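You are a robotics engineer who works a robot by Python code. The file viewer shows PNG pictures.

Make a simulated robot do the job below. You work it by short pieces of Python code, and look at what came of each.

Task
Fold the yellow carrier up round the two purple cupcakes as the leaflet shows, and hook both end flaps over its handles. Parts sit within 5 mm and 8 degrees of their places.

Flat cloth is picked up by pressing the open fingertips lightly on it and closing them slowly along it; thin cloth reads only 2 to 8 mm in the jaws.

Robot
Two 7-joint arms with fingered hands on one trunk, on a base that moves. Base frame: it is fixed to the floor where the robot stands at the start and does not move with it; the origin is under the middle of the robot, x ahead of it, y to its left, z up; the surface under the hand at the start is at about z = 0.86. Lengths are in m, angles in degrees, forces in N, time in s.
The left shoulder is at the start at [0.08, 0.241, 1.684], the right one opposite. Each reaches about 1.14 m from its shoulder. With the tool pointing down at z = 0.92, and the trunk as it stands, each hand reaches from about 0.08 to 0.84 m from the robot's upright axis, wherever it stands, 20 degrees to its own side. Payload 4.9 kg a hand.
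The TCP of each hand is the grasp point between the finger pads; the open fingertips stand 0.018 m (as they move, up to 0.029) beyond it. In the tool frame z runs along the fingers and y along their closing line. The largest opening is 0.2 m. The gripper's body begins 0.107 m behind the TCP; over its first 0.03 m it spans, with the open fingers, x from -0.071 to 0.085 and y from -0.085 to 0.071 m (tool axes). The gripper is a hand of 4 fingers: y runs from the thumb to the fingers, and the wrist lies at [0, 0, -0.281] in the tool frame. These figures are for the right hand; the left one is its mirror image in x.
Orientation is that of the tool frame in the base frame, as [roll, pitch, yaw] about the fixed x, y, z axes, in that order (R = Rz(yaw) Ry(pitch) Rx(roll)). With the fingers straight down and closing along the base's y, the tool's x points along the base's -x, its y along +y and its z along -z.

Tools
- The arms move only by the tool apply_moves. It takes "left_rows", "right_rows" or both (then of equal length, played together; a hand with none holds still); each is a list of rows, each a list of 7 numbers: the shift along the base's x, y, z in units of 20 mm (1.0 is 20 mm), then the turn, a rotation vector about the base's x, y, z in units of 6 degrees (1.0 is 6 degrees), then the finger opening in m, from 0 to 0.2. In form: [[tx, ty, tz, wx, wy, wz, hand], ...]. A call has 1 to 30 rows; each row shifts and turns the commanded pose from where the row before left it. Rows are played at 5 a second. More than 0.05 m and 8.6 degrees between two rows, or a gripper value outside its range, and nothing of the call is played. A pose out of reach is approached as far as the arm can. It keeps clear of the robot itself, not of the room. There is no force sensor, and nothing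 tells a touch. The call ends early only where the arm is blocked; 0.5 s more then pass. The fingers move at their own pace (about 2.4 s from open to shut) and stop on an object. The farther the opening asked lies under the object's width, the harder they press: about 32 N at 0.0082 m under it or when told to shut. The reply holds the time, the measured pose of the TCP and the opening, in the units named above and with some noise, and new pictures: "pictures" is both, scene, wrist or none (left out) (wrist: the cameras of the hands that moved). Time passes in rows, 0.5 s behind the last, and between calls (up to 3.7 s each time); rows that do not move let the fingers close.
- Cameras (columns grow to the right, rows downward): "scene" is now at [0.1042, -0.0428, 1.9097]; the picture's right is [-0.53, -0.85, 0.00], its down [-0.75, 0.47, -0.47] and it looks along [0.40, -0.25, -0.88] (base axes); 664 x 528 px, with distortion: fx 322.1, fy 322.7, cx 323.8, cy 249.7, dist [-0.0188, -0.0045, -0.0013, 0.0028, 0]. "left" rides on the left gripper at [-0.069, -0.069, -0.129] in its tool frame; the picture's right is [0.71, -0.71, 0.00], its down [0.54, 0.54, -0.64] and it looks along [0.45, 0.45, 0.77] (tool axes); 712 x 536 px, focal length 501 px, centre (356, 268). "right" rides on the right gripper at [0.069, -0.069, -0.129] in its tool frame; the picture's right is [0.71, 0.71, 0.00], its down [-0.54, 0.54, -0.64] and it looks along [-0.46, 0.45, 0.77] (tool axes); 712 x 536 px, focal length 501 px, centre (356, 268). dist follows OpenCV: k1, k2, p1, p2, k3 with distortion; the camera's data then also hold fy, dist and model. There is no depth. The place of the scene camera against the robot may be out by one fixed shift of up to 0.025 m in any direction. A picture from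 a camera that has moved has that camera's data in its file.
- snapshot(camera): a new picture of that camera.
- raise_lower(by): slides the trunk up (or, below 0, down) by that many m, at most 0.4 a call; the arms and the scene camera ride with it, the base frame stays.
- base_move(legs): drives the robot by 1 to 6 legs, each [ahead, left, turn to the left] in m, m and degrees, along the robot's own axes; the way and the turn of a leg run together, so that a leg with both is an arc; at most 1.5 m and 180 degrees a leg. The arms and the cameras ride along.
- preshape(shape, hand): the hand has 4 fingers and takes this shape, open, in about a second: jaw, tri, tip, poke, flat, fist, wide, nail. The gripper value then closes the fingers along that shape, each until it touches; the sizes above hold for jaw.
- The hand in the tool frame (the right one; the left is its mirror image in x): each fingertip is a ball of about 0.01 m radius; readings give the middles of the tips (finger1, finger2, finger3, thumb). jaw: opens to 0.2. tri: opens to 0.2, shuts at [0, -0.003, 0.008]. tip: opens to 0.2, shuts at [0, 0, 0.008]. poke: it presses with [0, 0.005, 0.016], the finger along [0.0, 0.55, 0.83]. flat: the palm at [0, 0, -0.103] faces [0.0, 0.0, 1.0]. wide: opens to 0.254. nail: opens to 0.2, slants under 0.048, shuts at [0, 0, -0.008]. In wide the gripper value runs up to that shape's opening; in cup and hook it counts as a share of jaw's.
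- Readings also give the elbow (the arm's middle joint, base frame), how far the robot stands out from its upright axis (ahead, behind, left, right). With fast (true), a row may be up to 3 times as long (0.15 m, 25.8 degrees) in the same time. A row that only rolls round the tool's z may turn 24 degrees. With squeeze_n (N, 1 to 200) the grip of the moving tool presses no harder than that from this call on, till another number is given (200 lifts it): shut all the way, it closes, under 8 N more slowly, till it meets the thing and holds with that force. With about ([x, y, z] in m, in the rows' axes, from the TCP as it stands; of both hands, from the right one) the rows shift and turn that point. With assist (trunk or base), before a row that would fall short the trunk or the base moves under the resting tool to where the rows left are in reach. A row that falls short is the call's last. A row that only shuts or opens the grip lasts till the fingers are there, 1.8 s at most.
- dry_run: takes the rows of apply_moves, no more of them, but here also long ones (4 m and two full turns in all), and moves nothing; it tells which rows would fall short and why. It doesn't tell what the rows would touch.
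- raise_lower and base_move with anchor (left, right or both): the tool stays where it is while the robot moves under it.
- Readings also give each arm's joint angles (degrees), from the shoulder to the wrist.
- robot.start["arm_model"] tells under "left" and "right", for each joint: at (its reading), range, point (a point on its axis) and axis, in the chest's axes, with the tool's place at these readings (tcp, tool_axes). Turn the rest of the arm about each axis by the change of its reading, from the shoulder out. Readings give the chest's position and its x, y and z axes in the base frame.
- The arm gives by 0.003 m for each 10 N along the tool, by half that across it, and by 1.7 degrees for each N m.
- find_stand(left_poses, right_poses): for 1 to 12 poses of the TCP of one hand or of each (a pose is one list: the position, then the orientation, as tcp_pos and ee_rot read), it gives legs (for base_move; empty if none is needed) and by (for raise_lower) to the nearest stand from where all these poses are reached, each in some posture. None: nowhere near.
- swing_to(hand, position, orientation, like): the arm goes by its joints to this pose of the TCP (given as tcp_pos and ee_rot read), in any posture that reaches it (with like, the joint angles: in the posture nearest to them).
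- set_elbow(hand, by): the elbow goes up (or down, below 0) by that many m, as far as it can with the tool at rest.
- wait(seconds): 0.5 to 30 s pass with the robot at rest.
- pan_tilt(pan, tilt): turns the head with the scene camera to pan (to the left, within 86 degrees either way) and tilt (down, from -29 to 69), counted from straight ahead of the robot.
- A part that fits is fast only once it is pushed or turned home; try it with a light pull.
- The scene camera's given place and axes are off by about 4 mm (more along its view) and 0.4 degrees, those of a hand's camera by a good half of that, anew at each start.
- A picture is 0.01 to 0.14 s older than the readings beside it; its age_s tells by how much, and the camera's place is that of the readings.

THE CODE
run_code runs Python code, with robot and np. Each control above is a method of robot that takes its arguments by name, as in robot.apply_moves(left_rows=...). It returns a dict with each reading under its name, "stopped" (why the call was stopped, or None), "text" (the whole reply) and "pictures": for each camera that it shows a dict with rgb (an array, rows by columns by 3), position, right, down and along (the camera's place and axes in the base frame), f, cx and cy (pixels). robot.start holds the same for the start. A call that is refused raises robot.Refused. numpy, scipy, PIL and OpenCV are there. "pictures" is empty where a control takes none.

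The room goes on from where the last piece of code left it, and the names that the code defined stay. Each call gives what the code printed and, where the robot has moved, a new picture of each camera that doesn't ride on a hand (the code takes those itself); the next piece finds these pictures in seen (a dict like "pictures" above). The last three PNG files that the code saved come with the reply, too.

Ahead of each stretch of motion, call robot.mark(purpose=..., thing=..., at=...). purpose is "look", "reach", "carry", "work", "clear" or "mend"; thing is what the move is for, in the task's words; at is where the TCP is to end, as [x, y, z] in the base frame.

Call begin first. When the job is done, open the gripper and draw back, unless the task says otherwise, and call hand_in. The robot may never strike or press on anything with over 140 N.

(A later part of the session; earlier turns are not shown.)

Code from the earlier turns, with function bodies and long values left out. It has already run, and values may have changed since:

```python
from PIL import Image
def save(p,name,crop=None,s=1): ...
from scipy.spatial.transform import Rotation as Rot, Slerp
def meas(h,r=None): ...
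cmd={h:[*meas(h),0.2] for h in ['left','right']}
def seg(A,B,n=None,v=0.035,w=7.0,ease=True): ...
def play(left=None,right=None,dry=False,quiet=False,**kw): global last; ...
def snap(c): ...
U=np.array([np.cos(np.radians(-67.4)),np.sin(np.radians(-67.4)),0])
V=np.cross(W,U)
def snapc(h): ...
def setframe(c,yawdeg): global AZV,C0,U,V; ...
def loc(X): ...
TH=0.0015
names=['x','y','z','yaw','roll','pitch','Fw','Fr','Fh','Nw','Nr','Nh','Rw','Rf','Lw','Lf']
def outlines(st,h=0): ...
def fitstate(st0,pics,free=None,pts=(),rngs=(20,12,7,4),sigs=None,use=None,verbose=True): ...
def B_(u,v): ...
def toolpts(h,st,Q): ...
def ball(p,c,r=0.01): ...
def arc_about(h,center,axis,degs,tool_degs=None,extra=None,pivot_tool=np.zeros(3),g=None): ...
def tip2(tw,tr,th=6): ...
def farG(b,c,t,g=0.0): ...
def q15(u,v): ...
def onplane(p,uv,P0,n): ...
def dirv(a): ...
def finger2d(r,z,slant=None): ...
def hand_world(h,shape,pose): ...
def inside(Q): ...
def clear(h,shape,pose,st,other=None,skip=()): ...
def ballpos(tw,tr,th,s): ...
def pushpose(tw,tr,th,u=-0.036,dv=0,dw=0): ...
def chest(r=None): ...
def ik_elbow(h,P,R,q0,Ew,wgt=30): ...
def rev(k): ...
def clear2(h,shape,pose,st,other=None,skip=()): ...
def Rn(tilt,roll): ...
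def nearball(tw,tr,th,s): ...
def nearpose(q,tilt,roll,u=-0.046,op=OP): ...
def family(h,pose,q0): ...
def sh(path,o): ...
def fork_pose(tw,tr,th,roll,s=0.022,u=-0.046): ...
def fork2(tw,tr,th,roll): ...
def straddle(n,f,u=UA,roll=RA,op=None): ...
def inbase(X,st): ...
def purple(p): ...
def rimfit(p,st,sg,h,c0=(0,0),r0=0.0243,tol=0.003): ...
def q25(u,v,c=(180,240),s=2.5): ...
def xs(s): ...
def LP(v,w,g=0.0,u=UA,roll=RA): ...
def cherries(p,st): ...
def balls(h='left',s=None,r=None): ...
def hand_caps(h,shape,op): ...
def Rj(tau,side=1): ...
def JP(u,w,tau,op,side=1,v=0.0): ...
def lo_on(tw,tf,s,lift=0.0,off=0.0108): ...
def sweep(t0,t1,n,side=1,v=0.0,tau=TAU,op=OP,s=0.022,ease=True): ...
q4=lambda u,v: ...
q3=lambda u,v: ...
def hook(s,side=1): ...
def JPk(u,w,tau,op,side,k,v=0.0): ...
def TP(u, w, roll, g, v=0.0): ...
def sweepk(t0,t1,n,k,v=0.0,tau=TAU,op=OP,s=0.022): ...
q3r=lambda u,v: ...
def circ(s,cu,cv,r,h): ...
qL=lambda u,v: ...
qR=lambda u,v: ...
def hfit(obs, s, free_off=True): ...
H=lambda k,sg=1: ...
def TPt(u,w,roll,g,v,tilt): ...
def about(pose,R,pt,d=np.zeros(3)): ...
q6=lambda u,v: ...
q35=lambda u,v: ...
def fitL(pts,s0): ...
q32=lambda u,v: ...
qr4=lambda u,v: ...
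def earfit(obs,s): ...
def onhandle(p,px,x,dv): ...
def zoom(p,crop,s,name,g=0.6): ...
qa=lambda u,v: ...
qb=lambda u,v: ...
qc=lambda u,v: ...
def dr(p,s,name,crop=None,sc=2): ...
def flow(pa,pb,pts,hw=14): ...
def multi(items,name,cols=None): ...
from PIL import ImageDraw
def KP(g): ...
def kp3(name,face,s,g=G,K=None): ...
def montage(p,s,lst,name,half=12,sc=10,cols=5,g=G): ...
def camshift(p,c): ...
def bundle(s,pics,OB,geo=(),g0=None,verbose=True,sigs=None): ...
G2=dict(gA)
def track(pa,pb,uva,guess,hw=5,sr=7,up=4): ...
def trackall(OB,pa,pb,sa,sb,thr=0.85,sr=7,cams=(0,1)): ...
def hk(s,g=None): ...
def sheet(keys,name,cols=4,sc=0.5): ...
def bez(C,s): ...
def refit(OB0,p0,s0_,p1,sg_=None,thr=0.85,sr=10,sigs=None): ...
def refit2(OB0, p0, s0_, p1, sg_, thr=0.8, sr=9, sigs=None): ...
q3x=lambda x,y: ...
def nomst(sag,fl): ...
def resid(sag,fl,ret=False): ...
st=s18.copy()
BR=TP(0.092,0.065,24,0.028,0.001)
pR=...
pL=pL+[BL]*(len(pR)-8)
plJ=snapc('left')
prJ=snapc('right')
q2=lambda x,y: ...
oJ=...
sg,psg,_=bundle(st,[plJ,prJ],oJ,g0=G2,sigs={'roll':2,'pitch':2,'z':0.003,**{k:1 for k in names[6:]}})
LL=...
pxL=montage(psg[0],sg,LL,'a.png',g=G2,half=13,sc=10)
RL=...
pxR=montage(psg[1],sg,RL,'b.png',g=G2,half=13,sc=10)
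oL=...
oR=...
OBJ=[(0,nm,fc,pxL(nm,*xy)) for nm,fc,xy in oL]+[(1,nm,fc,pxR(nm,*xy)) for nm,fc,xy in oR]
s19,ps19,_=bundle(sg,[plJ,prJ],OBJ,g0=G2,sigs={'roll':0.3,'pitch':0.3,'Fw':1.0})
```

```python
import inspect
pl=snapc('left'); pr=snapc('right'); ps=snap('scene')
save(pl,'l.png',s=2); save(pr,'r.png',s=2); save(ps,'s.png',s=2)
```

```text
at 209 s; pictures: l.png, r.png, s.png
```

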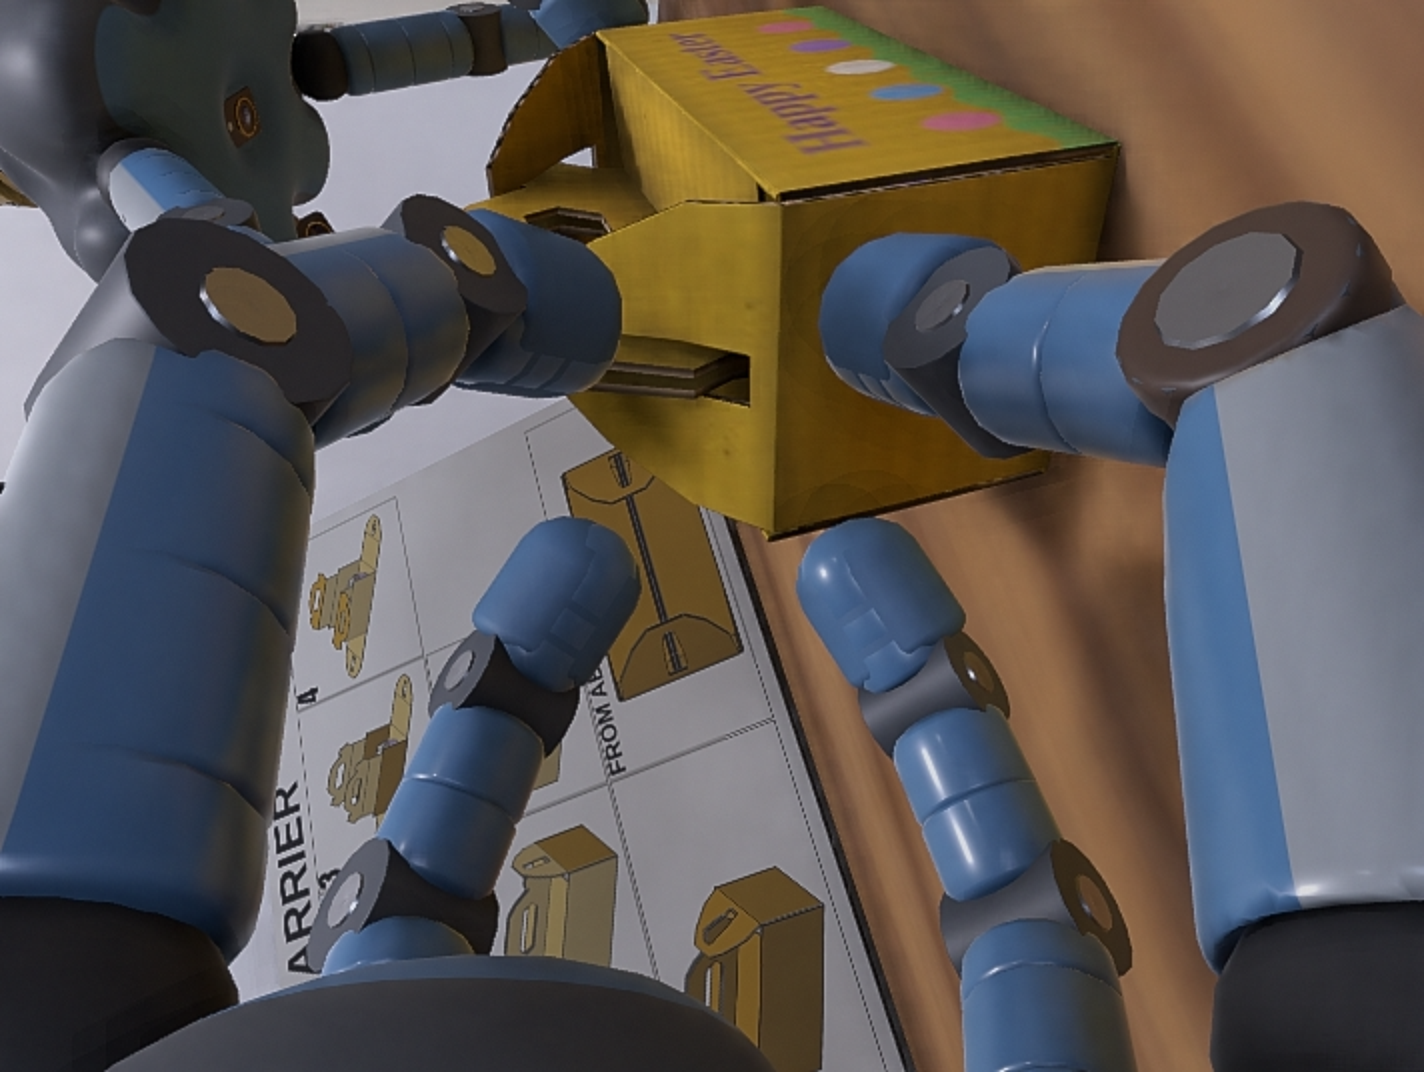

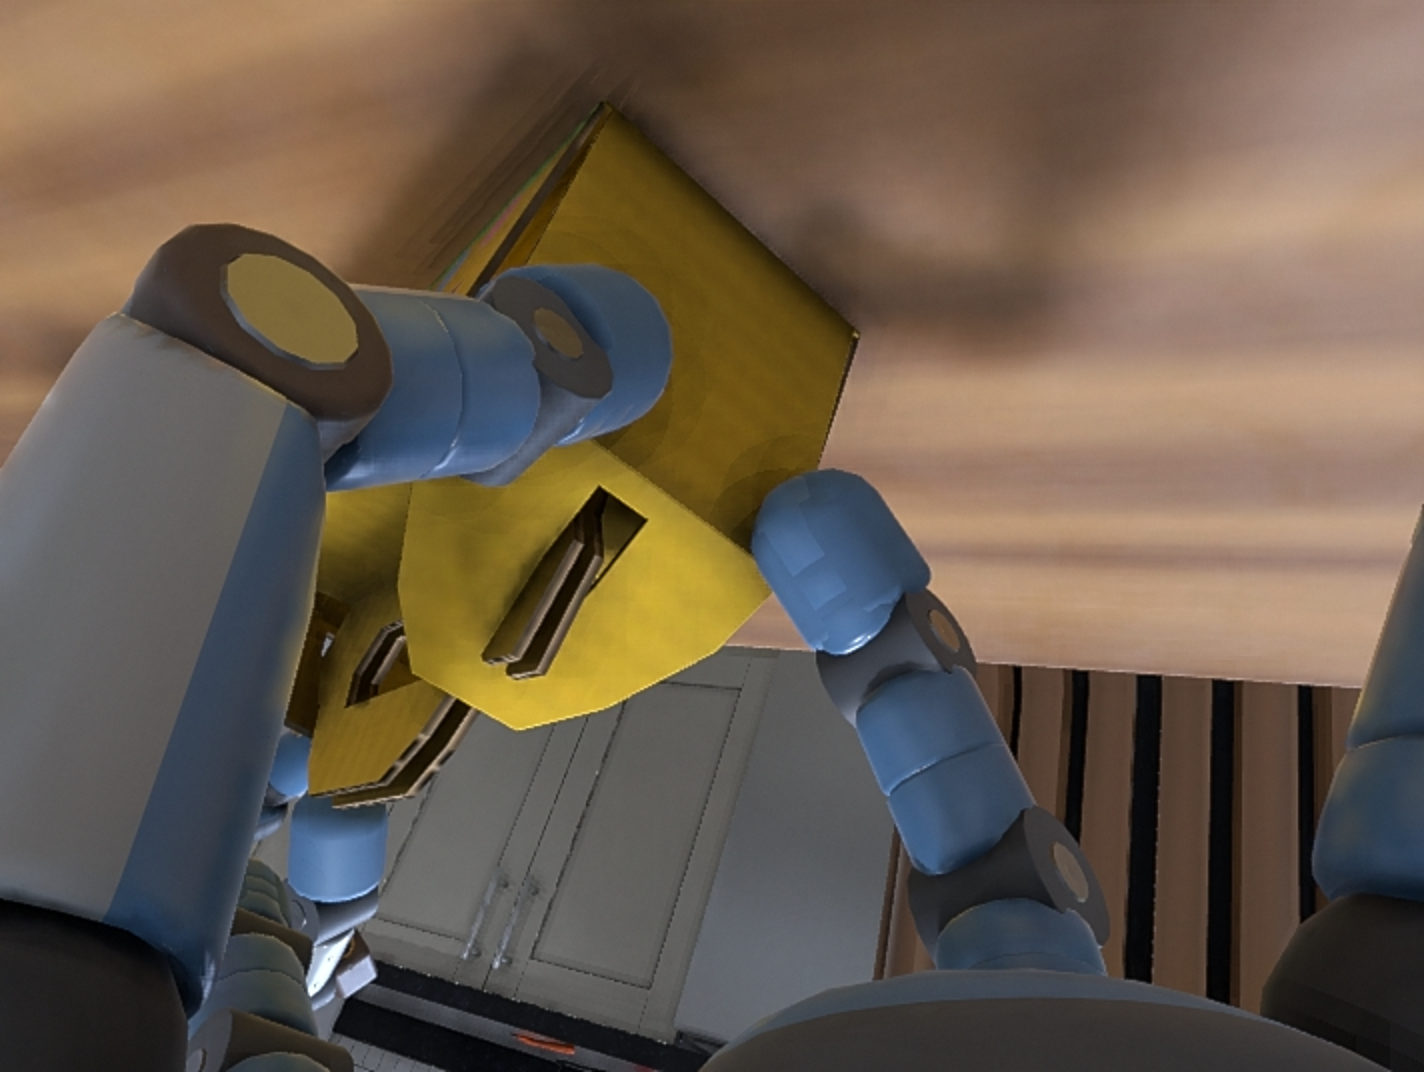

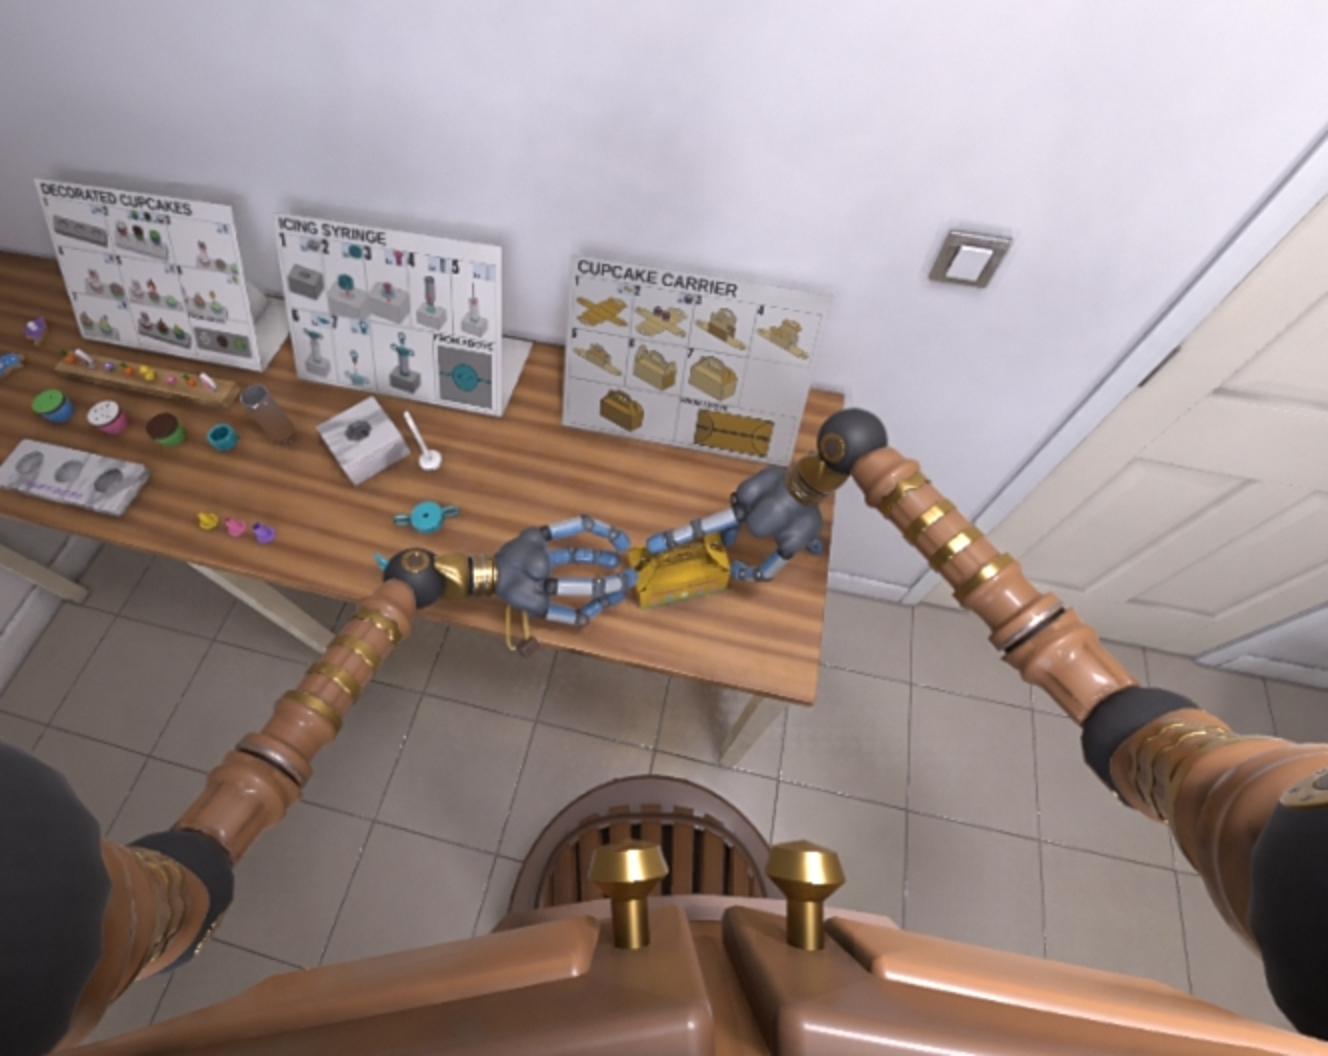

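```python
setframe([s19[0],s19[1],0.8601],s19[3])
print(balls('left',s19)); print(balls('right',s19))
print(loc(cmd['left'][0])*1000, loc(meas('left')[0])*1000, loc(cmd['right'][0])*1000, loc(meas('right')[0])*1000)
P=JPk(-0.085,0.0615,72,0.052,-1,3,0.0); print(loc(P[0])*1000, np.degrees(Rot.from_matrix(P[1]@cmd['left'][1].T).as_rotvec()))
s20,ps20,o20=refit(OBJ,(plJ,prJ),s19,(pl,pr))
print(TH)
zoom(pr,(200,220,350,390),7,'a.png')
zoom(pl,(270,140,420,240),8,'b.png')
```

```text
[[ -84.3  -23.8  110. ]
 [ -83.5   26.3  109. ]
 [ -98.7   27.    62.5]
 [-101.6  -23.1   61.6]]
[[223.8  -9.6  24. ]
 [ 84.1 -28.   64.2]
 [-39.7  -0.1 143.1]
 [ 85.5  19.9  65.3]]
[-97.6805   2.6312  87.6821] [-99.2288   1.9354  88.1   ] [89.2036 -3.9172 72.3084] [87.9229 -4.7237 71.9   ]
[85.2578 -0.     88.1821] [0.     0.     2.3132]
32 lost []
{'x': (0.5042, 0.0013), 'y': (-0.4171, 0.0012), 'z': (0.8598, 0.001), 'yaw': (-75.8, 0.2), 'roll': (0.1, 0.2), 'pitch': (0.0, 0.2), 'Fw': (87.6, 0.2), 'Fr': (98.5, 0.4), 'Fh': (-92.4, 0.5), 'Nw': (92.0, 0.2), 'Nr': (94.0, 0.4), 'Nh': (-100.6, 0.5), 'Rw': (88.7, 0.3), 'Rf': (43.3, 0.6), 'Lw': (86.9, 0.3), 'Lf': (45.7, 1.8)}
cams [array([-0.9,  0.3,  0.2]), array([ 0.9, -0.3, -0.1])] {}
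[('b1LF', [-1.1, 0.1]), ('o1RN', [1.3, -0.2]), ('r1LF', [-0.0, 1.2])] rms 0.4579265805480048
crease F,N [ 4.9 62.2] [ 0.2 62.4] bar F,N [  1.8 108.1] [ -3.5 108.2] roof sag F,N 6.2 6.0
R hinge [71.7 66.9] [('e3F', np.float64(40.9), np.float64(2.9)), ('h1F', np.float64(59.8), np.float64(-1.0)), ('e3N', np.float64(41.0), np.float64(3.0)), ('h1N', np.float64(59.8), np.float64(-0.9))]
L hinge [-73.7  66.8] [('e3F', np.float64(42.3), np.float64(1.8)), ('h1F', np.float64(61.2), np.float64(-1.8)), ('e3N', np.float64(42.4), np.float64(1.9)), ('h1N', np.float64(61.3), np.float64(-1.7))]
0.0015
at 209 s; pictures: a.png, b.png
```

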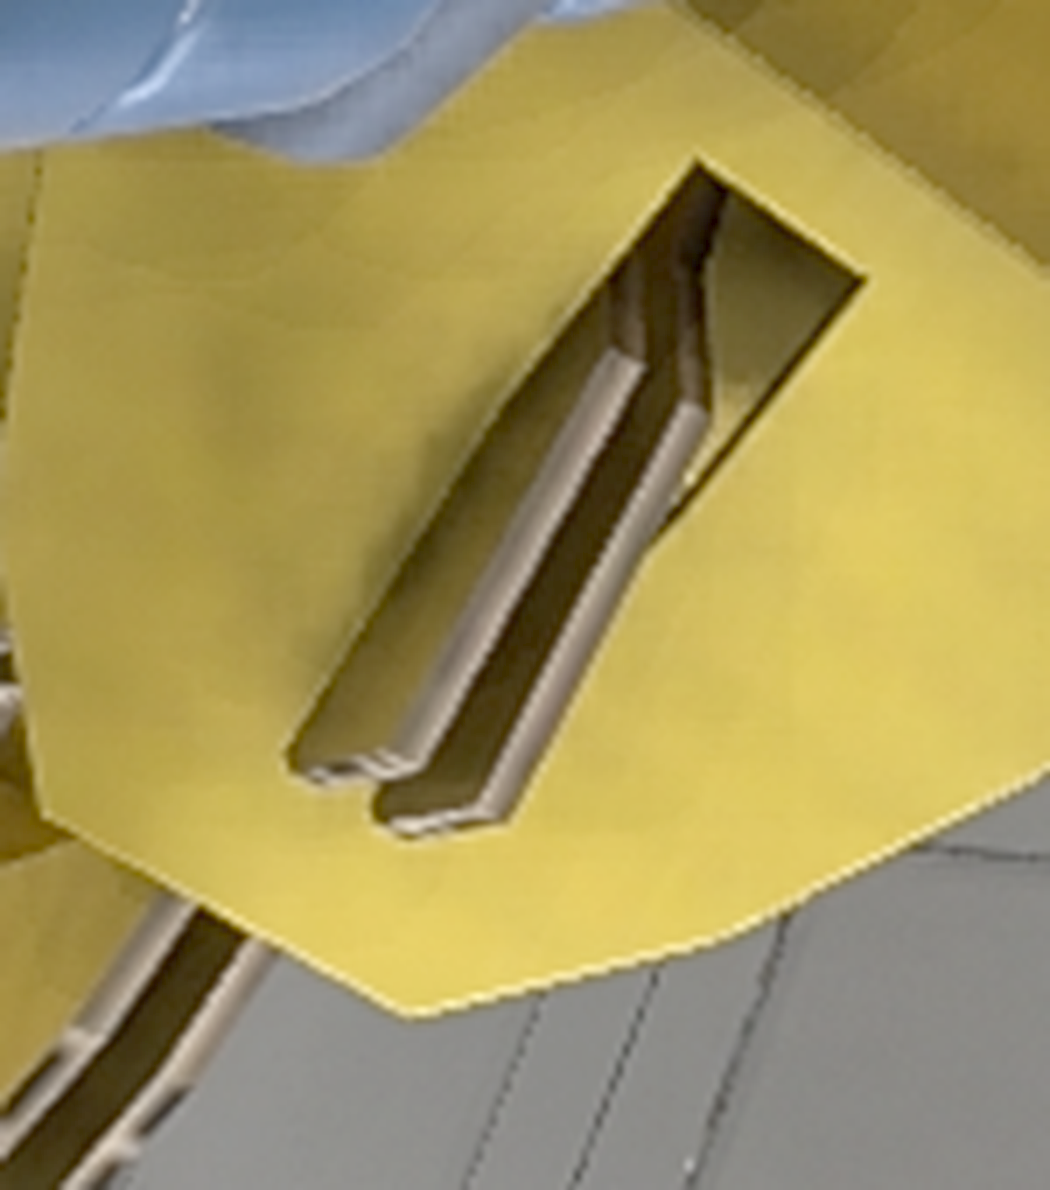

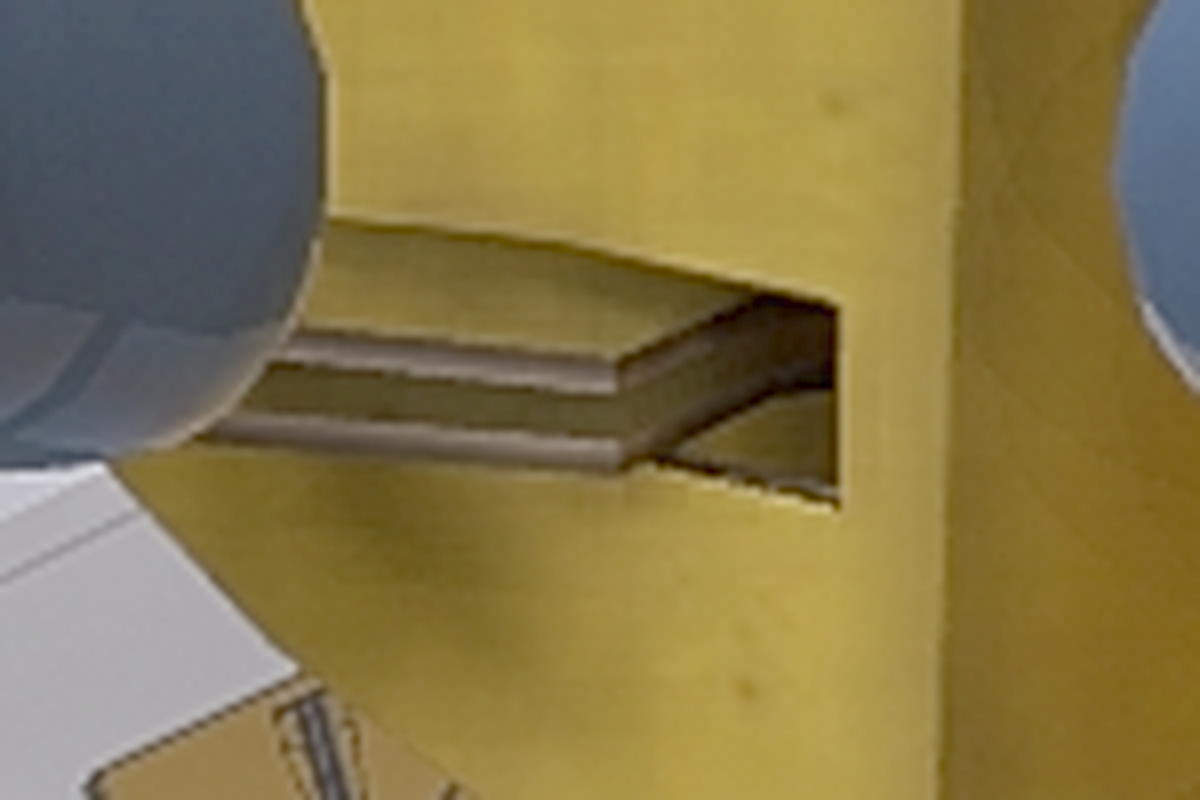

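```python
A=tuple(cmd['left'])
B=JPk(0.0850,0.0615,72,0.052,-1,3,0.0005)
Cc=JPk(0.0805,0.0615,72,0.052,-1,3,0.0005)
L=seg(A,B,n=3)+seg(B,Cc,n=4,ease=False)
Rr=tuple(cmd['right'])
Rz=Rot.from_euler('z',2.0,degrees=True).as_matrix()
R1=(Rr[0]+0.003*V-0.0003*U,Rz@Rr[1],Rr[2])
print(clear2('left','jaw',Cc,s20))
robot.mark(purpose='work',thing='yellow carrier end walls',at=[float(x) for x in Cc[0]])
r=play(left=L)
pl=snapc('left'); pr=snapc('right')
print(balls('left',s19)); print(balls('right',s19))
print(loc(cmd['left'][0])*1000, loc(meas('left')[0])*1000, loc(cmd['right'][0])*1000, loc(meas('right')[0])*1000)
s21,ps21,o21=refit(OBJ,(plJ,prJ),s19,(pl,pr))
save(pl,'l.png',s=2)
zoom(pr,(200,220,350,390),7,'a.png')
```

```text
{'card': (-4, 33, 'Lwall'), 'cup': 31, 'leaf': 245, 'table': (42, 20)}
left tcp [ 0.4837 -0.3382  0.949 ] err mm [-1.3  1.   0.7] rot err [-0.1  0.1  0.1] grip 0.0523 q [-76.3, -25.5, 52.9, 87.0, 101.7, -53.3, -54.3]
[[-65.5 -25.6 110.8]
 [-66.7  24.6 109.7]
 [-82.4  24.8  62.3]
 [-82.9 -25.6  62.5]]
[[224.2  -9.9  24.8]
 [ 85.  -29.3  64.4]
 [-39.5  -0.4 143.4]
 [ 85.9  19.6  65.9]]
[-80.2422   0.5     88.1821] [-81.48    -0.4772  88.9   ] [89.2036 -3.9172 72.3084] [88.2618 -5.0154 72.4   ]
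27 lost ['b1LN', 'f1LN', 'b1LF', 'b0RF', 'h2LF']
{'x': (0.5048, 0.0012), 'y': (-0.4206, 0.0012), 'z': (0.8595, 0.001), 'yaw': (-76.4, 0.2), 'roll': (0.2, 0.3), 'pitch': (0.0, 0.2), 'Fw': (87.5, 0.3), 'Fr': (98.6, 0.4), 'Fh': (-92.3, 0.6), 'Nw': (92.0, 0.2), 'Nr': (93.9, 0.4), 'Nh': (-100.7, 0.5), 'Rw': (89.0, 0.3), 'Rf': (42.9, 0.6), 'Lw': (88.5, 0.4), 'Lf': (40.0, 6.1)}
cams [array([0.2, 0.3, 0.7]), array([-0.2, -0.2, -0.4])] {}
[('w1LN', [-0.3, 1.4]), ('o1RN', [1.4, -0.3]), ('f1RN', [1.9, -1.7])] rms 0.5794518377111724
crease F,N [ 5.  62.2] [ 0.3 62.4] bar F,N [  1.9 108.1] [ -3.6 108.2] roof sag F,N 6.1 5.9
R hinge [71.3 66.9] [('e3F', np.float64(40.7), np.float64(3.1)), ('h1F', np.float64(59.6), np.float64(-0.8)), ('e3N', np.float64(40.7), np.float64(3.1)), ('h1N', np.float64(59.6), np.float64(-0.8))]
L hinge [-72.   66.9] [('e3F', np.float64(41.2), np.float64(0.2)), ('h1F', np.float64(59.8), np.float64(-4.9)), ('e3N', np.float64(41.3), np.float64(0.2)), ('h1N', np.float64(59.8), np.float64(-4.8))]
at 211 s; pictures: scene, l.png, a.png
```

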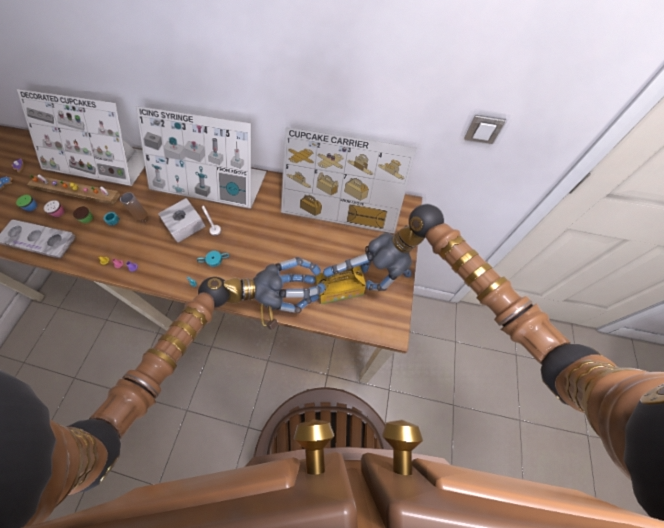

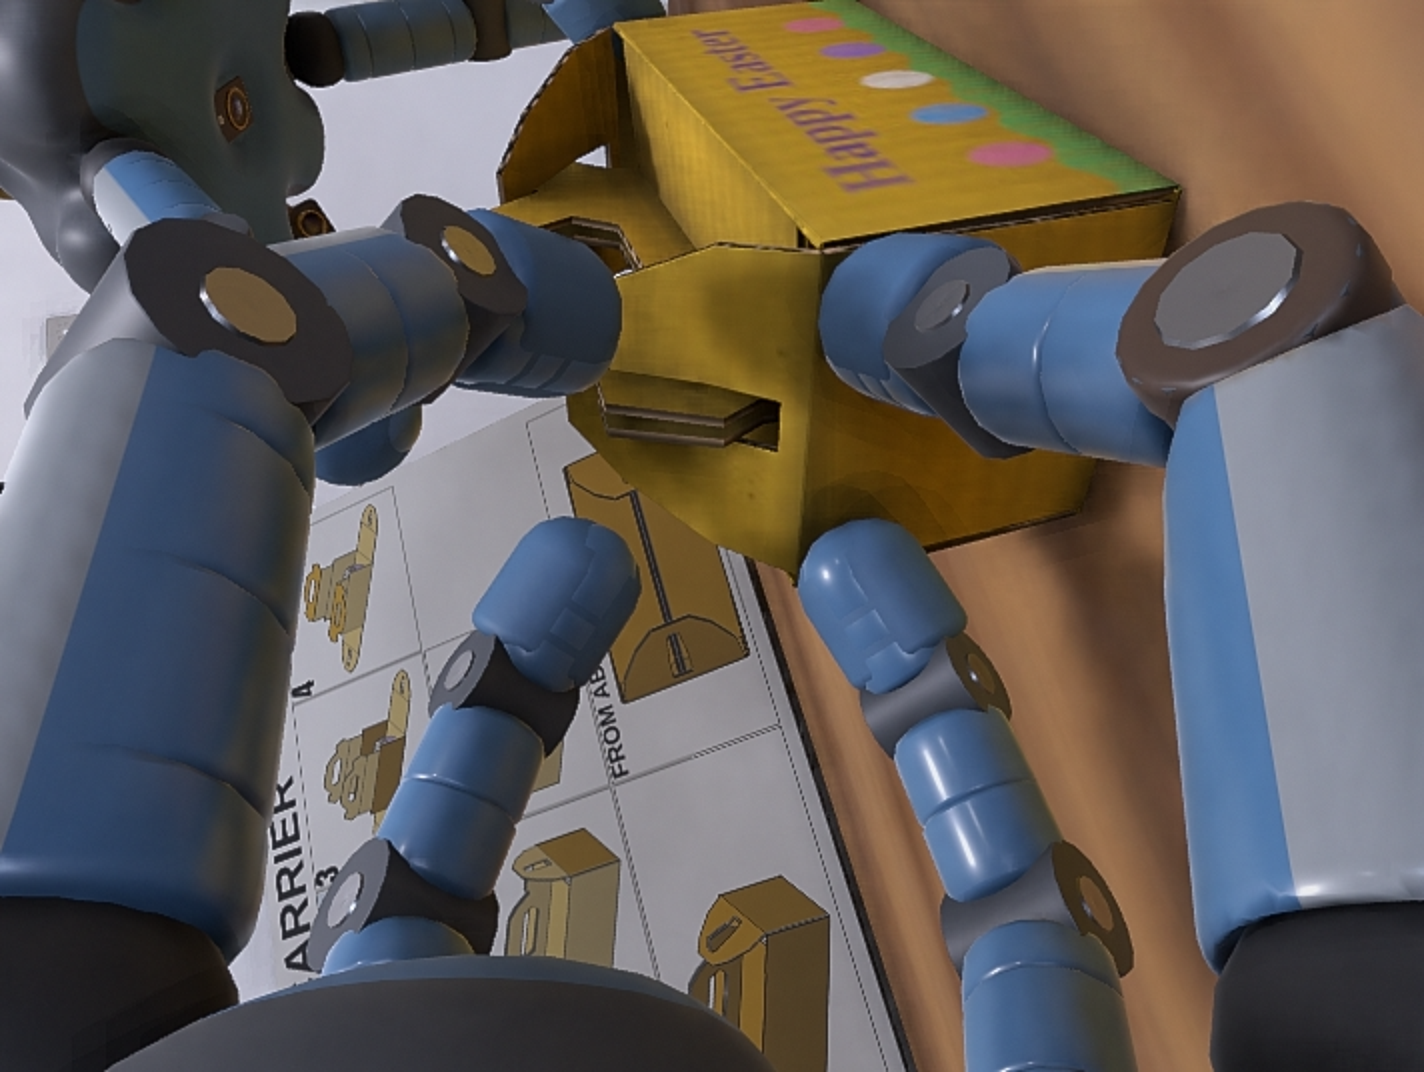

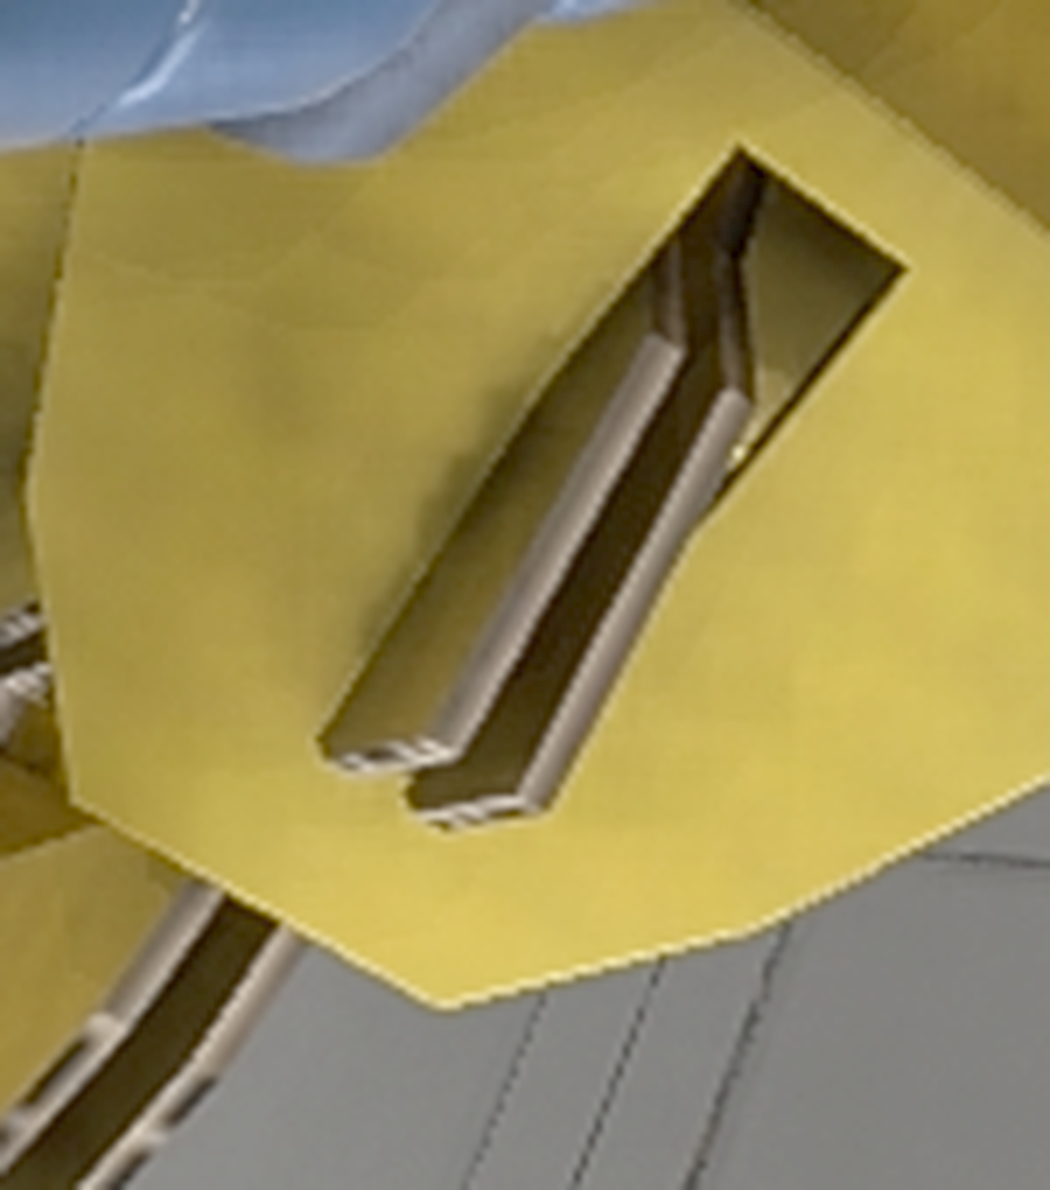

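```python
np.set_printoptions(linewidth=220,precision=1,suppress=True)
for k,v in list(globals().items()):
    if isinstance(v,np.ndarray) and v.shape==(16,):
        print(k.ljust(8),(v[:3]*1000).round(1),v[3:6],v[6:9],v[9:12],v[12:14],v[14:16])
np.set_printoptions(precision=4)
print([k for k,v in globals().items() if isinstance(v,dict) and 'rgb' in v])
```

```text
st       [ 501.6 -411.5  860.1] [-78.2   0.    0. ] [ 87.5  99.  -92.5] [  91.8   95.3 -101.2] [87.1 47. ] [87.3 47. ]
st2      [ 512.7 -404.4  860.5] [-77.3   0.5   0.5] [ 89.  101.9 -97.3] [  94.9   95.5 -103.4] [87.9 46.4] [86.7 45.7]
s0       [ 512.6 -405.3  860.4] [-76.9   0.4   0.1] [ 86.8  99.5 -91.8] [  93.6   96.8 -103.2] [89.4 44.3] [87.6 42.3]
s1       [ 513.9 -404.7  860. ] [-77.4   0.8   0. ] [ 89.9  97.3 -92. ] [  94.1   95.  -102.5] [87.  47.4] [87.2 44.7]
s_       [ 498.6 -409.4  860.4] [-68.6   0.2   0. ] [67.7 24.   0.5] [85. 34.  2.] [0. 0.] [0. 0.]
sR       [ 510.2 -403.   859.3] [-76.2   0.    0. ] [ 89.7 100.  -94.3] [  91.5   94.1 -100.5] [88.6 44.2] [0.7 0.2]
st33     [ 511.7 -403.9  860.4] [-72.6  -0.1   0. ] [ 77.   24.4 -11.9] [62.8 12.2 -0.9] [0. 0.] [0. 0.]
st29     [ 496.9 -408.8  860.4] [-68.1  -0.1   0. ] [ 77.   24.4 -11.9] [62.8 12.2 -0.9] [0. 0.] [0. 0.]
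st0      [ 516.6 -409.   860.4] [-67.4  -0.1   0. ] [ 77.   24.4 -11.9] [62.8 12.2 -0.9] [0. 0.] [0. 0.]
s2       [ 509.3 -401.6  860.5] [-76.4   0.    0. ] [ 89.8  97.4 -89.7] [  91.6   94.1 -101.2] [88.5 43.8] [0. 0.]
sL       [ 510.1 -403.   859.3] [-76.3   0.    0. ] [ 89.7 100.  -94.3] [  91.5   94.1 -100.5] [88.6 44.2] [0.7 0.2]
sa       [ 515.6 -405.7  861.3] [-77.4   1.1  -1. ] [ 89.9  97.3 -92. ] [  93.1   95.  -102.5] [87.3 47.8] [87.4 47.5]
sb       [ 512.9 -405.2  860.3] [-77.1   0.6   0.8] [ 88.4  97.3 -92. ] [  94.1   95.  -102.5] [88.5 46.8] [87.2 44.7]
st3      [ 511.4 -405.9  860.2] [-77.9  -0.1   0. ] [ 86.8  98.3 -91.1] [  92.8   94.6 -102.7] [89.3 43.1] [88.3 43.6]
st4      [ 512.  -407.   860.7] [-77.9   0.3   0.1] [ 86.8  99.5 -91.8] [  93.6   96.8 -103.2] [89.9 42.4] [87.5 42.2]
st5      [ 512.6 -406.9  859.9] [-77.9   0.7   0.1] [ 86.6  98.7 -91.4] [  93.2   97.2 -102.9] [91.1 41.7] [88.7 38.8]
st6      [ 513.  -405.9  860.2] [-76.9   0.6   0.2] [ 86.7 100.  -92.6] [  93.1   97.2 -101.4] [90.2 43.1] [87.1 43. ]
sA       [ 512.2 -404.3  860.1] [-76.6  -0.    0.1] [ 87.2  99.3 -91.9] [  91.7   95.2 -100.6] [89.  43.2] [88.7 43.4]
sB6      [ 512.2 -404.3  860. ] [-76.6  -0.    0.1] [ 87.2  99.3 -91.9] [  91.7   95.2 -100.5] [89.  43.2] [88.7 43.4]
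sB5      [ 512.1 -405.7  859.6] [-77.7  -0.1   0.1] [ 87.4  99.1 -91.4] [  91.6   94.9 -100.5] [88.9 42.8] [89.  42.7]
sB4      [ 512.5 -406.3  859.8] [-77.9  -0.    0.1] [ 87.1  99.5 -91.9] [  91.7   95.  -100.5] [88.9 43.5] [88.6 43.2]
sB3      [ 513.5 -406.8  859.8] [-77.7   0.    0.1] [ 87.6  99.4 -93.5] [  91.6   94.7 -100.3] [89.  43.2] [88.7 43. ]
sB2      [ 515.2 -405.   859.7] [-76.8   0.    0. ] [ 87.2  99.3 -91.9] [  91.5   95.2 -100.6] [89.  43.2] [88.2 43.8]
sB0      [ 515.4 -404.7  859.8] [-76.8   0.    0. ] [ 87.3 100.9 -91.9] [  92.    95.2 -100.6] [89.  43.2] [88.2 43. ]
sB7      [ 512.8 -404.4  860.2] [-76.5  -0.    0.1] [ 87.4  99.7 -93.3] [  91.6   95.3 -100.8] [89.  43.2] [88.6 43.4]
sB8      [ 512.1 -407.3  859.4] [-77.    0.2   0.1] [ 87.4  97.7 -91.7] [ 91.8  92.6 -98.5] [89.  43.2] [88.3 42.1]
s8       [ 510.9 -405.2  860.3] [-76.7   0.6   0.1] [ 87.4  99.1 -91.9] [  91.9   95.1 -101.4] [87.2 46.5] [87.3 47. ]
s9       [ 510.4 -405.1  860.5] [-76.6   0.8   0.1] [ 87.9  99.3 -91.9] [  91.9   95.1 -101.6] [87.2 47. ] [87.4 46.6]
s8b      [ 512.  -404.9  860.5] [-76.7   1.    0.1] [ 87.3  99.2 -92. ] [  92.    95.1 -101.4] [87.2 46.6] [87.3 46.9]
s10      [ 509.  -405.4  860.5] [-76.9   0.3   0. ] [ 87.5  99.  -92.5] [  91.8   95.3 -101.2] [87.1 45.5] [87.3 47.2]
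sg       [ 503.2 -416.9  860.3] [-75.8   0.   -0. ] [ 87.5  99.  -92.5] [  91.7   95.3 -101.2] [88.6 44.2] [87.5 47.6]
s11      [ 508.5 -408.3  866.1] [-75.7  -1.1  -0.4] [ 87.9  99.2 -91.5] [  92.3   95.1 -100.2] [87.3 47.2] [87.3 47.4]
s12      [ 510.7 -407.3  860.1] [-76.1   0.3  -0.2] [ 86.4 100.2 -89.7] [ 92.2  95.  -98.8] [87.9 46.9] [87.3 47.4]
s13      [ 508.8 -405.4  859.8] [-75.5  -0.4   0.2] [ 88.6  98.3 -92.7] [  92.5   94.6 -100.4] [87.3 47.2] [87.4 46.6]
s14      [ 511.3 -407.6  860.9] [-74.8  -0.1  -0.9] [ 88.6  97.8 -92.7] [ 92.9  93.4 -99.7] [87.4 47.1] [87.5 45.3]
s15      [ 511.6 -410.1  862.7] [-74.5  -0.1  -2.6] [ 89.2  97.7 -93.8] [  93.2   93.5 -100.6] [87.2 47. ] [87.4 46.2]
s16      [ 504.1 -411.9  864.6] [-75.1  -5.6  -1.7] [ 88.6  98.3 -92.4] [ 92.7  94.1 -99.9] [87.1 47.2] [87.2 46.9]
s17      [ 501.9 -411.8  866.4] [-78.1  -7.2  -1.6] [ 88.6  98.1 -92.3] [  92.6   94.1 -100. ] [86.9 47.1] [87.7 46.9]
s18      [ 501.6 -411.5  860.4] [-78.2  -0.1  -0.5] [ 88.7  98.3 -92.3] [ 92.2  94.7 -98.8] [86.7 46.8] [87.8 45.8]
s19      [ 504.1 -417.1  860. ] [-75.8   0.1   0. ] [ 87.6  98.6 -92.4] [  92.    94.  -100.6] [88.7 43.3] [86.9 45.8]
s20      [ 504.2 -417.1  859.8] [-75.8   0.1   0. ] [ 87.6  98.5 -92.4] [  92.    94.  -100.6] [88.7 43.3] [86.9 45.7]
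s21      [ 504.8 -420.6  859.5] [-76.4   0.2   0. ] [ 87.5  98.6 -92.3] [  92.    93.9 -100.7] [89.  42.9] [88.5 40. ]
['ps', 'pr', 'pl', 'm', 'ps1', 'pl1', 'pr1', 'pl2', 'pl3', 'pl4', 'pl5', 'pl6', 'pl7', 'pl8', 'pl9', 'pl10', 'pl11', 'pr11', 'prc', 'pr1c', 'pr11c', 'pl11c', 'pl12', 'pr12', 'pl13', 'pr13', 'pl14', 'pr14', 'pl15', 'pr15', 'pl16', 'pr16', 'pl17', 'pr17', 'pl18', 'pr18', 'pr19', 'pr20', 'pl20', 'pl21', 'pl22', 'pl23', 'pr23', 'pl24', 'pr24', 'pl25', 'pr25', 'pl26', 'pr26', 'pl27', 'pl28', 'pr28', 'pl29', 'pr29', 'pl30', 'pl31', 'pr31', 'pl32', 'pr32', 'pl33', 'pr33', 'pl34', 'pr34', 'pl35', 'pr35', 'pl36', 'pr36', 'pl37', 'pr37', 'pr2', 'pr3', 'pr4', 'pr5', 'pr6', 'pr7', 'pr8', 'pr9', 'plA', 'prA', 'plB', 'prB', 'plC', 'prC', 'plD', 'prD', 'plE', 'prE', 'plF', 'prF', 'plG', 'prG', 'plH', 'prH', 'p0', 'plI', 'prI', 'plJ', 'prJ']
at 211 s; pictures: none, as the robot has not moved
```

```python
def sheet(names_,file,cols=6,w=330):
    ims=[]
    for n in names_:
        p=globals()[n]; im=Image.fromarray((255*(p['rgb']/255.)**0.7).astype(np.uint8)).resize((w,int(w*536/712)),Image.LANCZOS)
        ImageDraw.Draw(im).text((4,4),n,fill=(255,0,0)); ims.append(np.array(im))
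    h=ims[0].shape[0]; rows=int(np.ceil(len(ims)/cols)); out=np.zeros((rows*h,cols*w,3),np.uint8)
    for i,a in enumerate(ims): out[(i//cols)*h:(i//cols+1)*h,(i%cols)*w:(i%cols+1)*w]=a
    Image.fromarray(out).save(file)
Ln=[f'pl{i}' for i in range(1,38) if f'pl{i}' in globals()]
Rn=[f'pr{i}' for i in range(1,38) if f'pr{i}' in globals()]
sheet(Ln,'a.png'); sheet(Rn,'b.png')
```

```text
at 211 s; pictures: a.png, b.png
```

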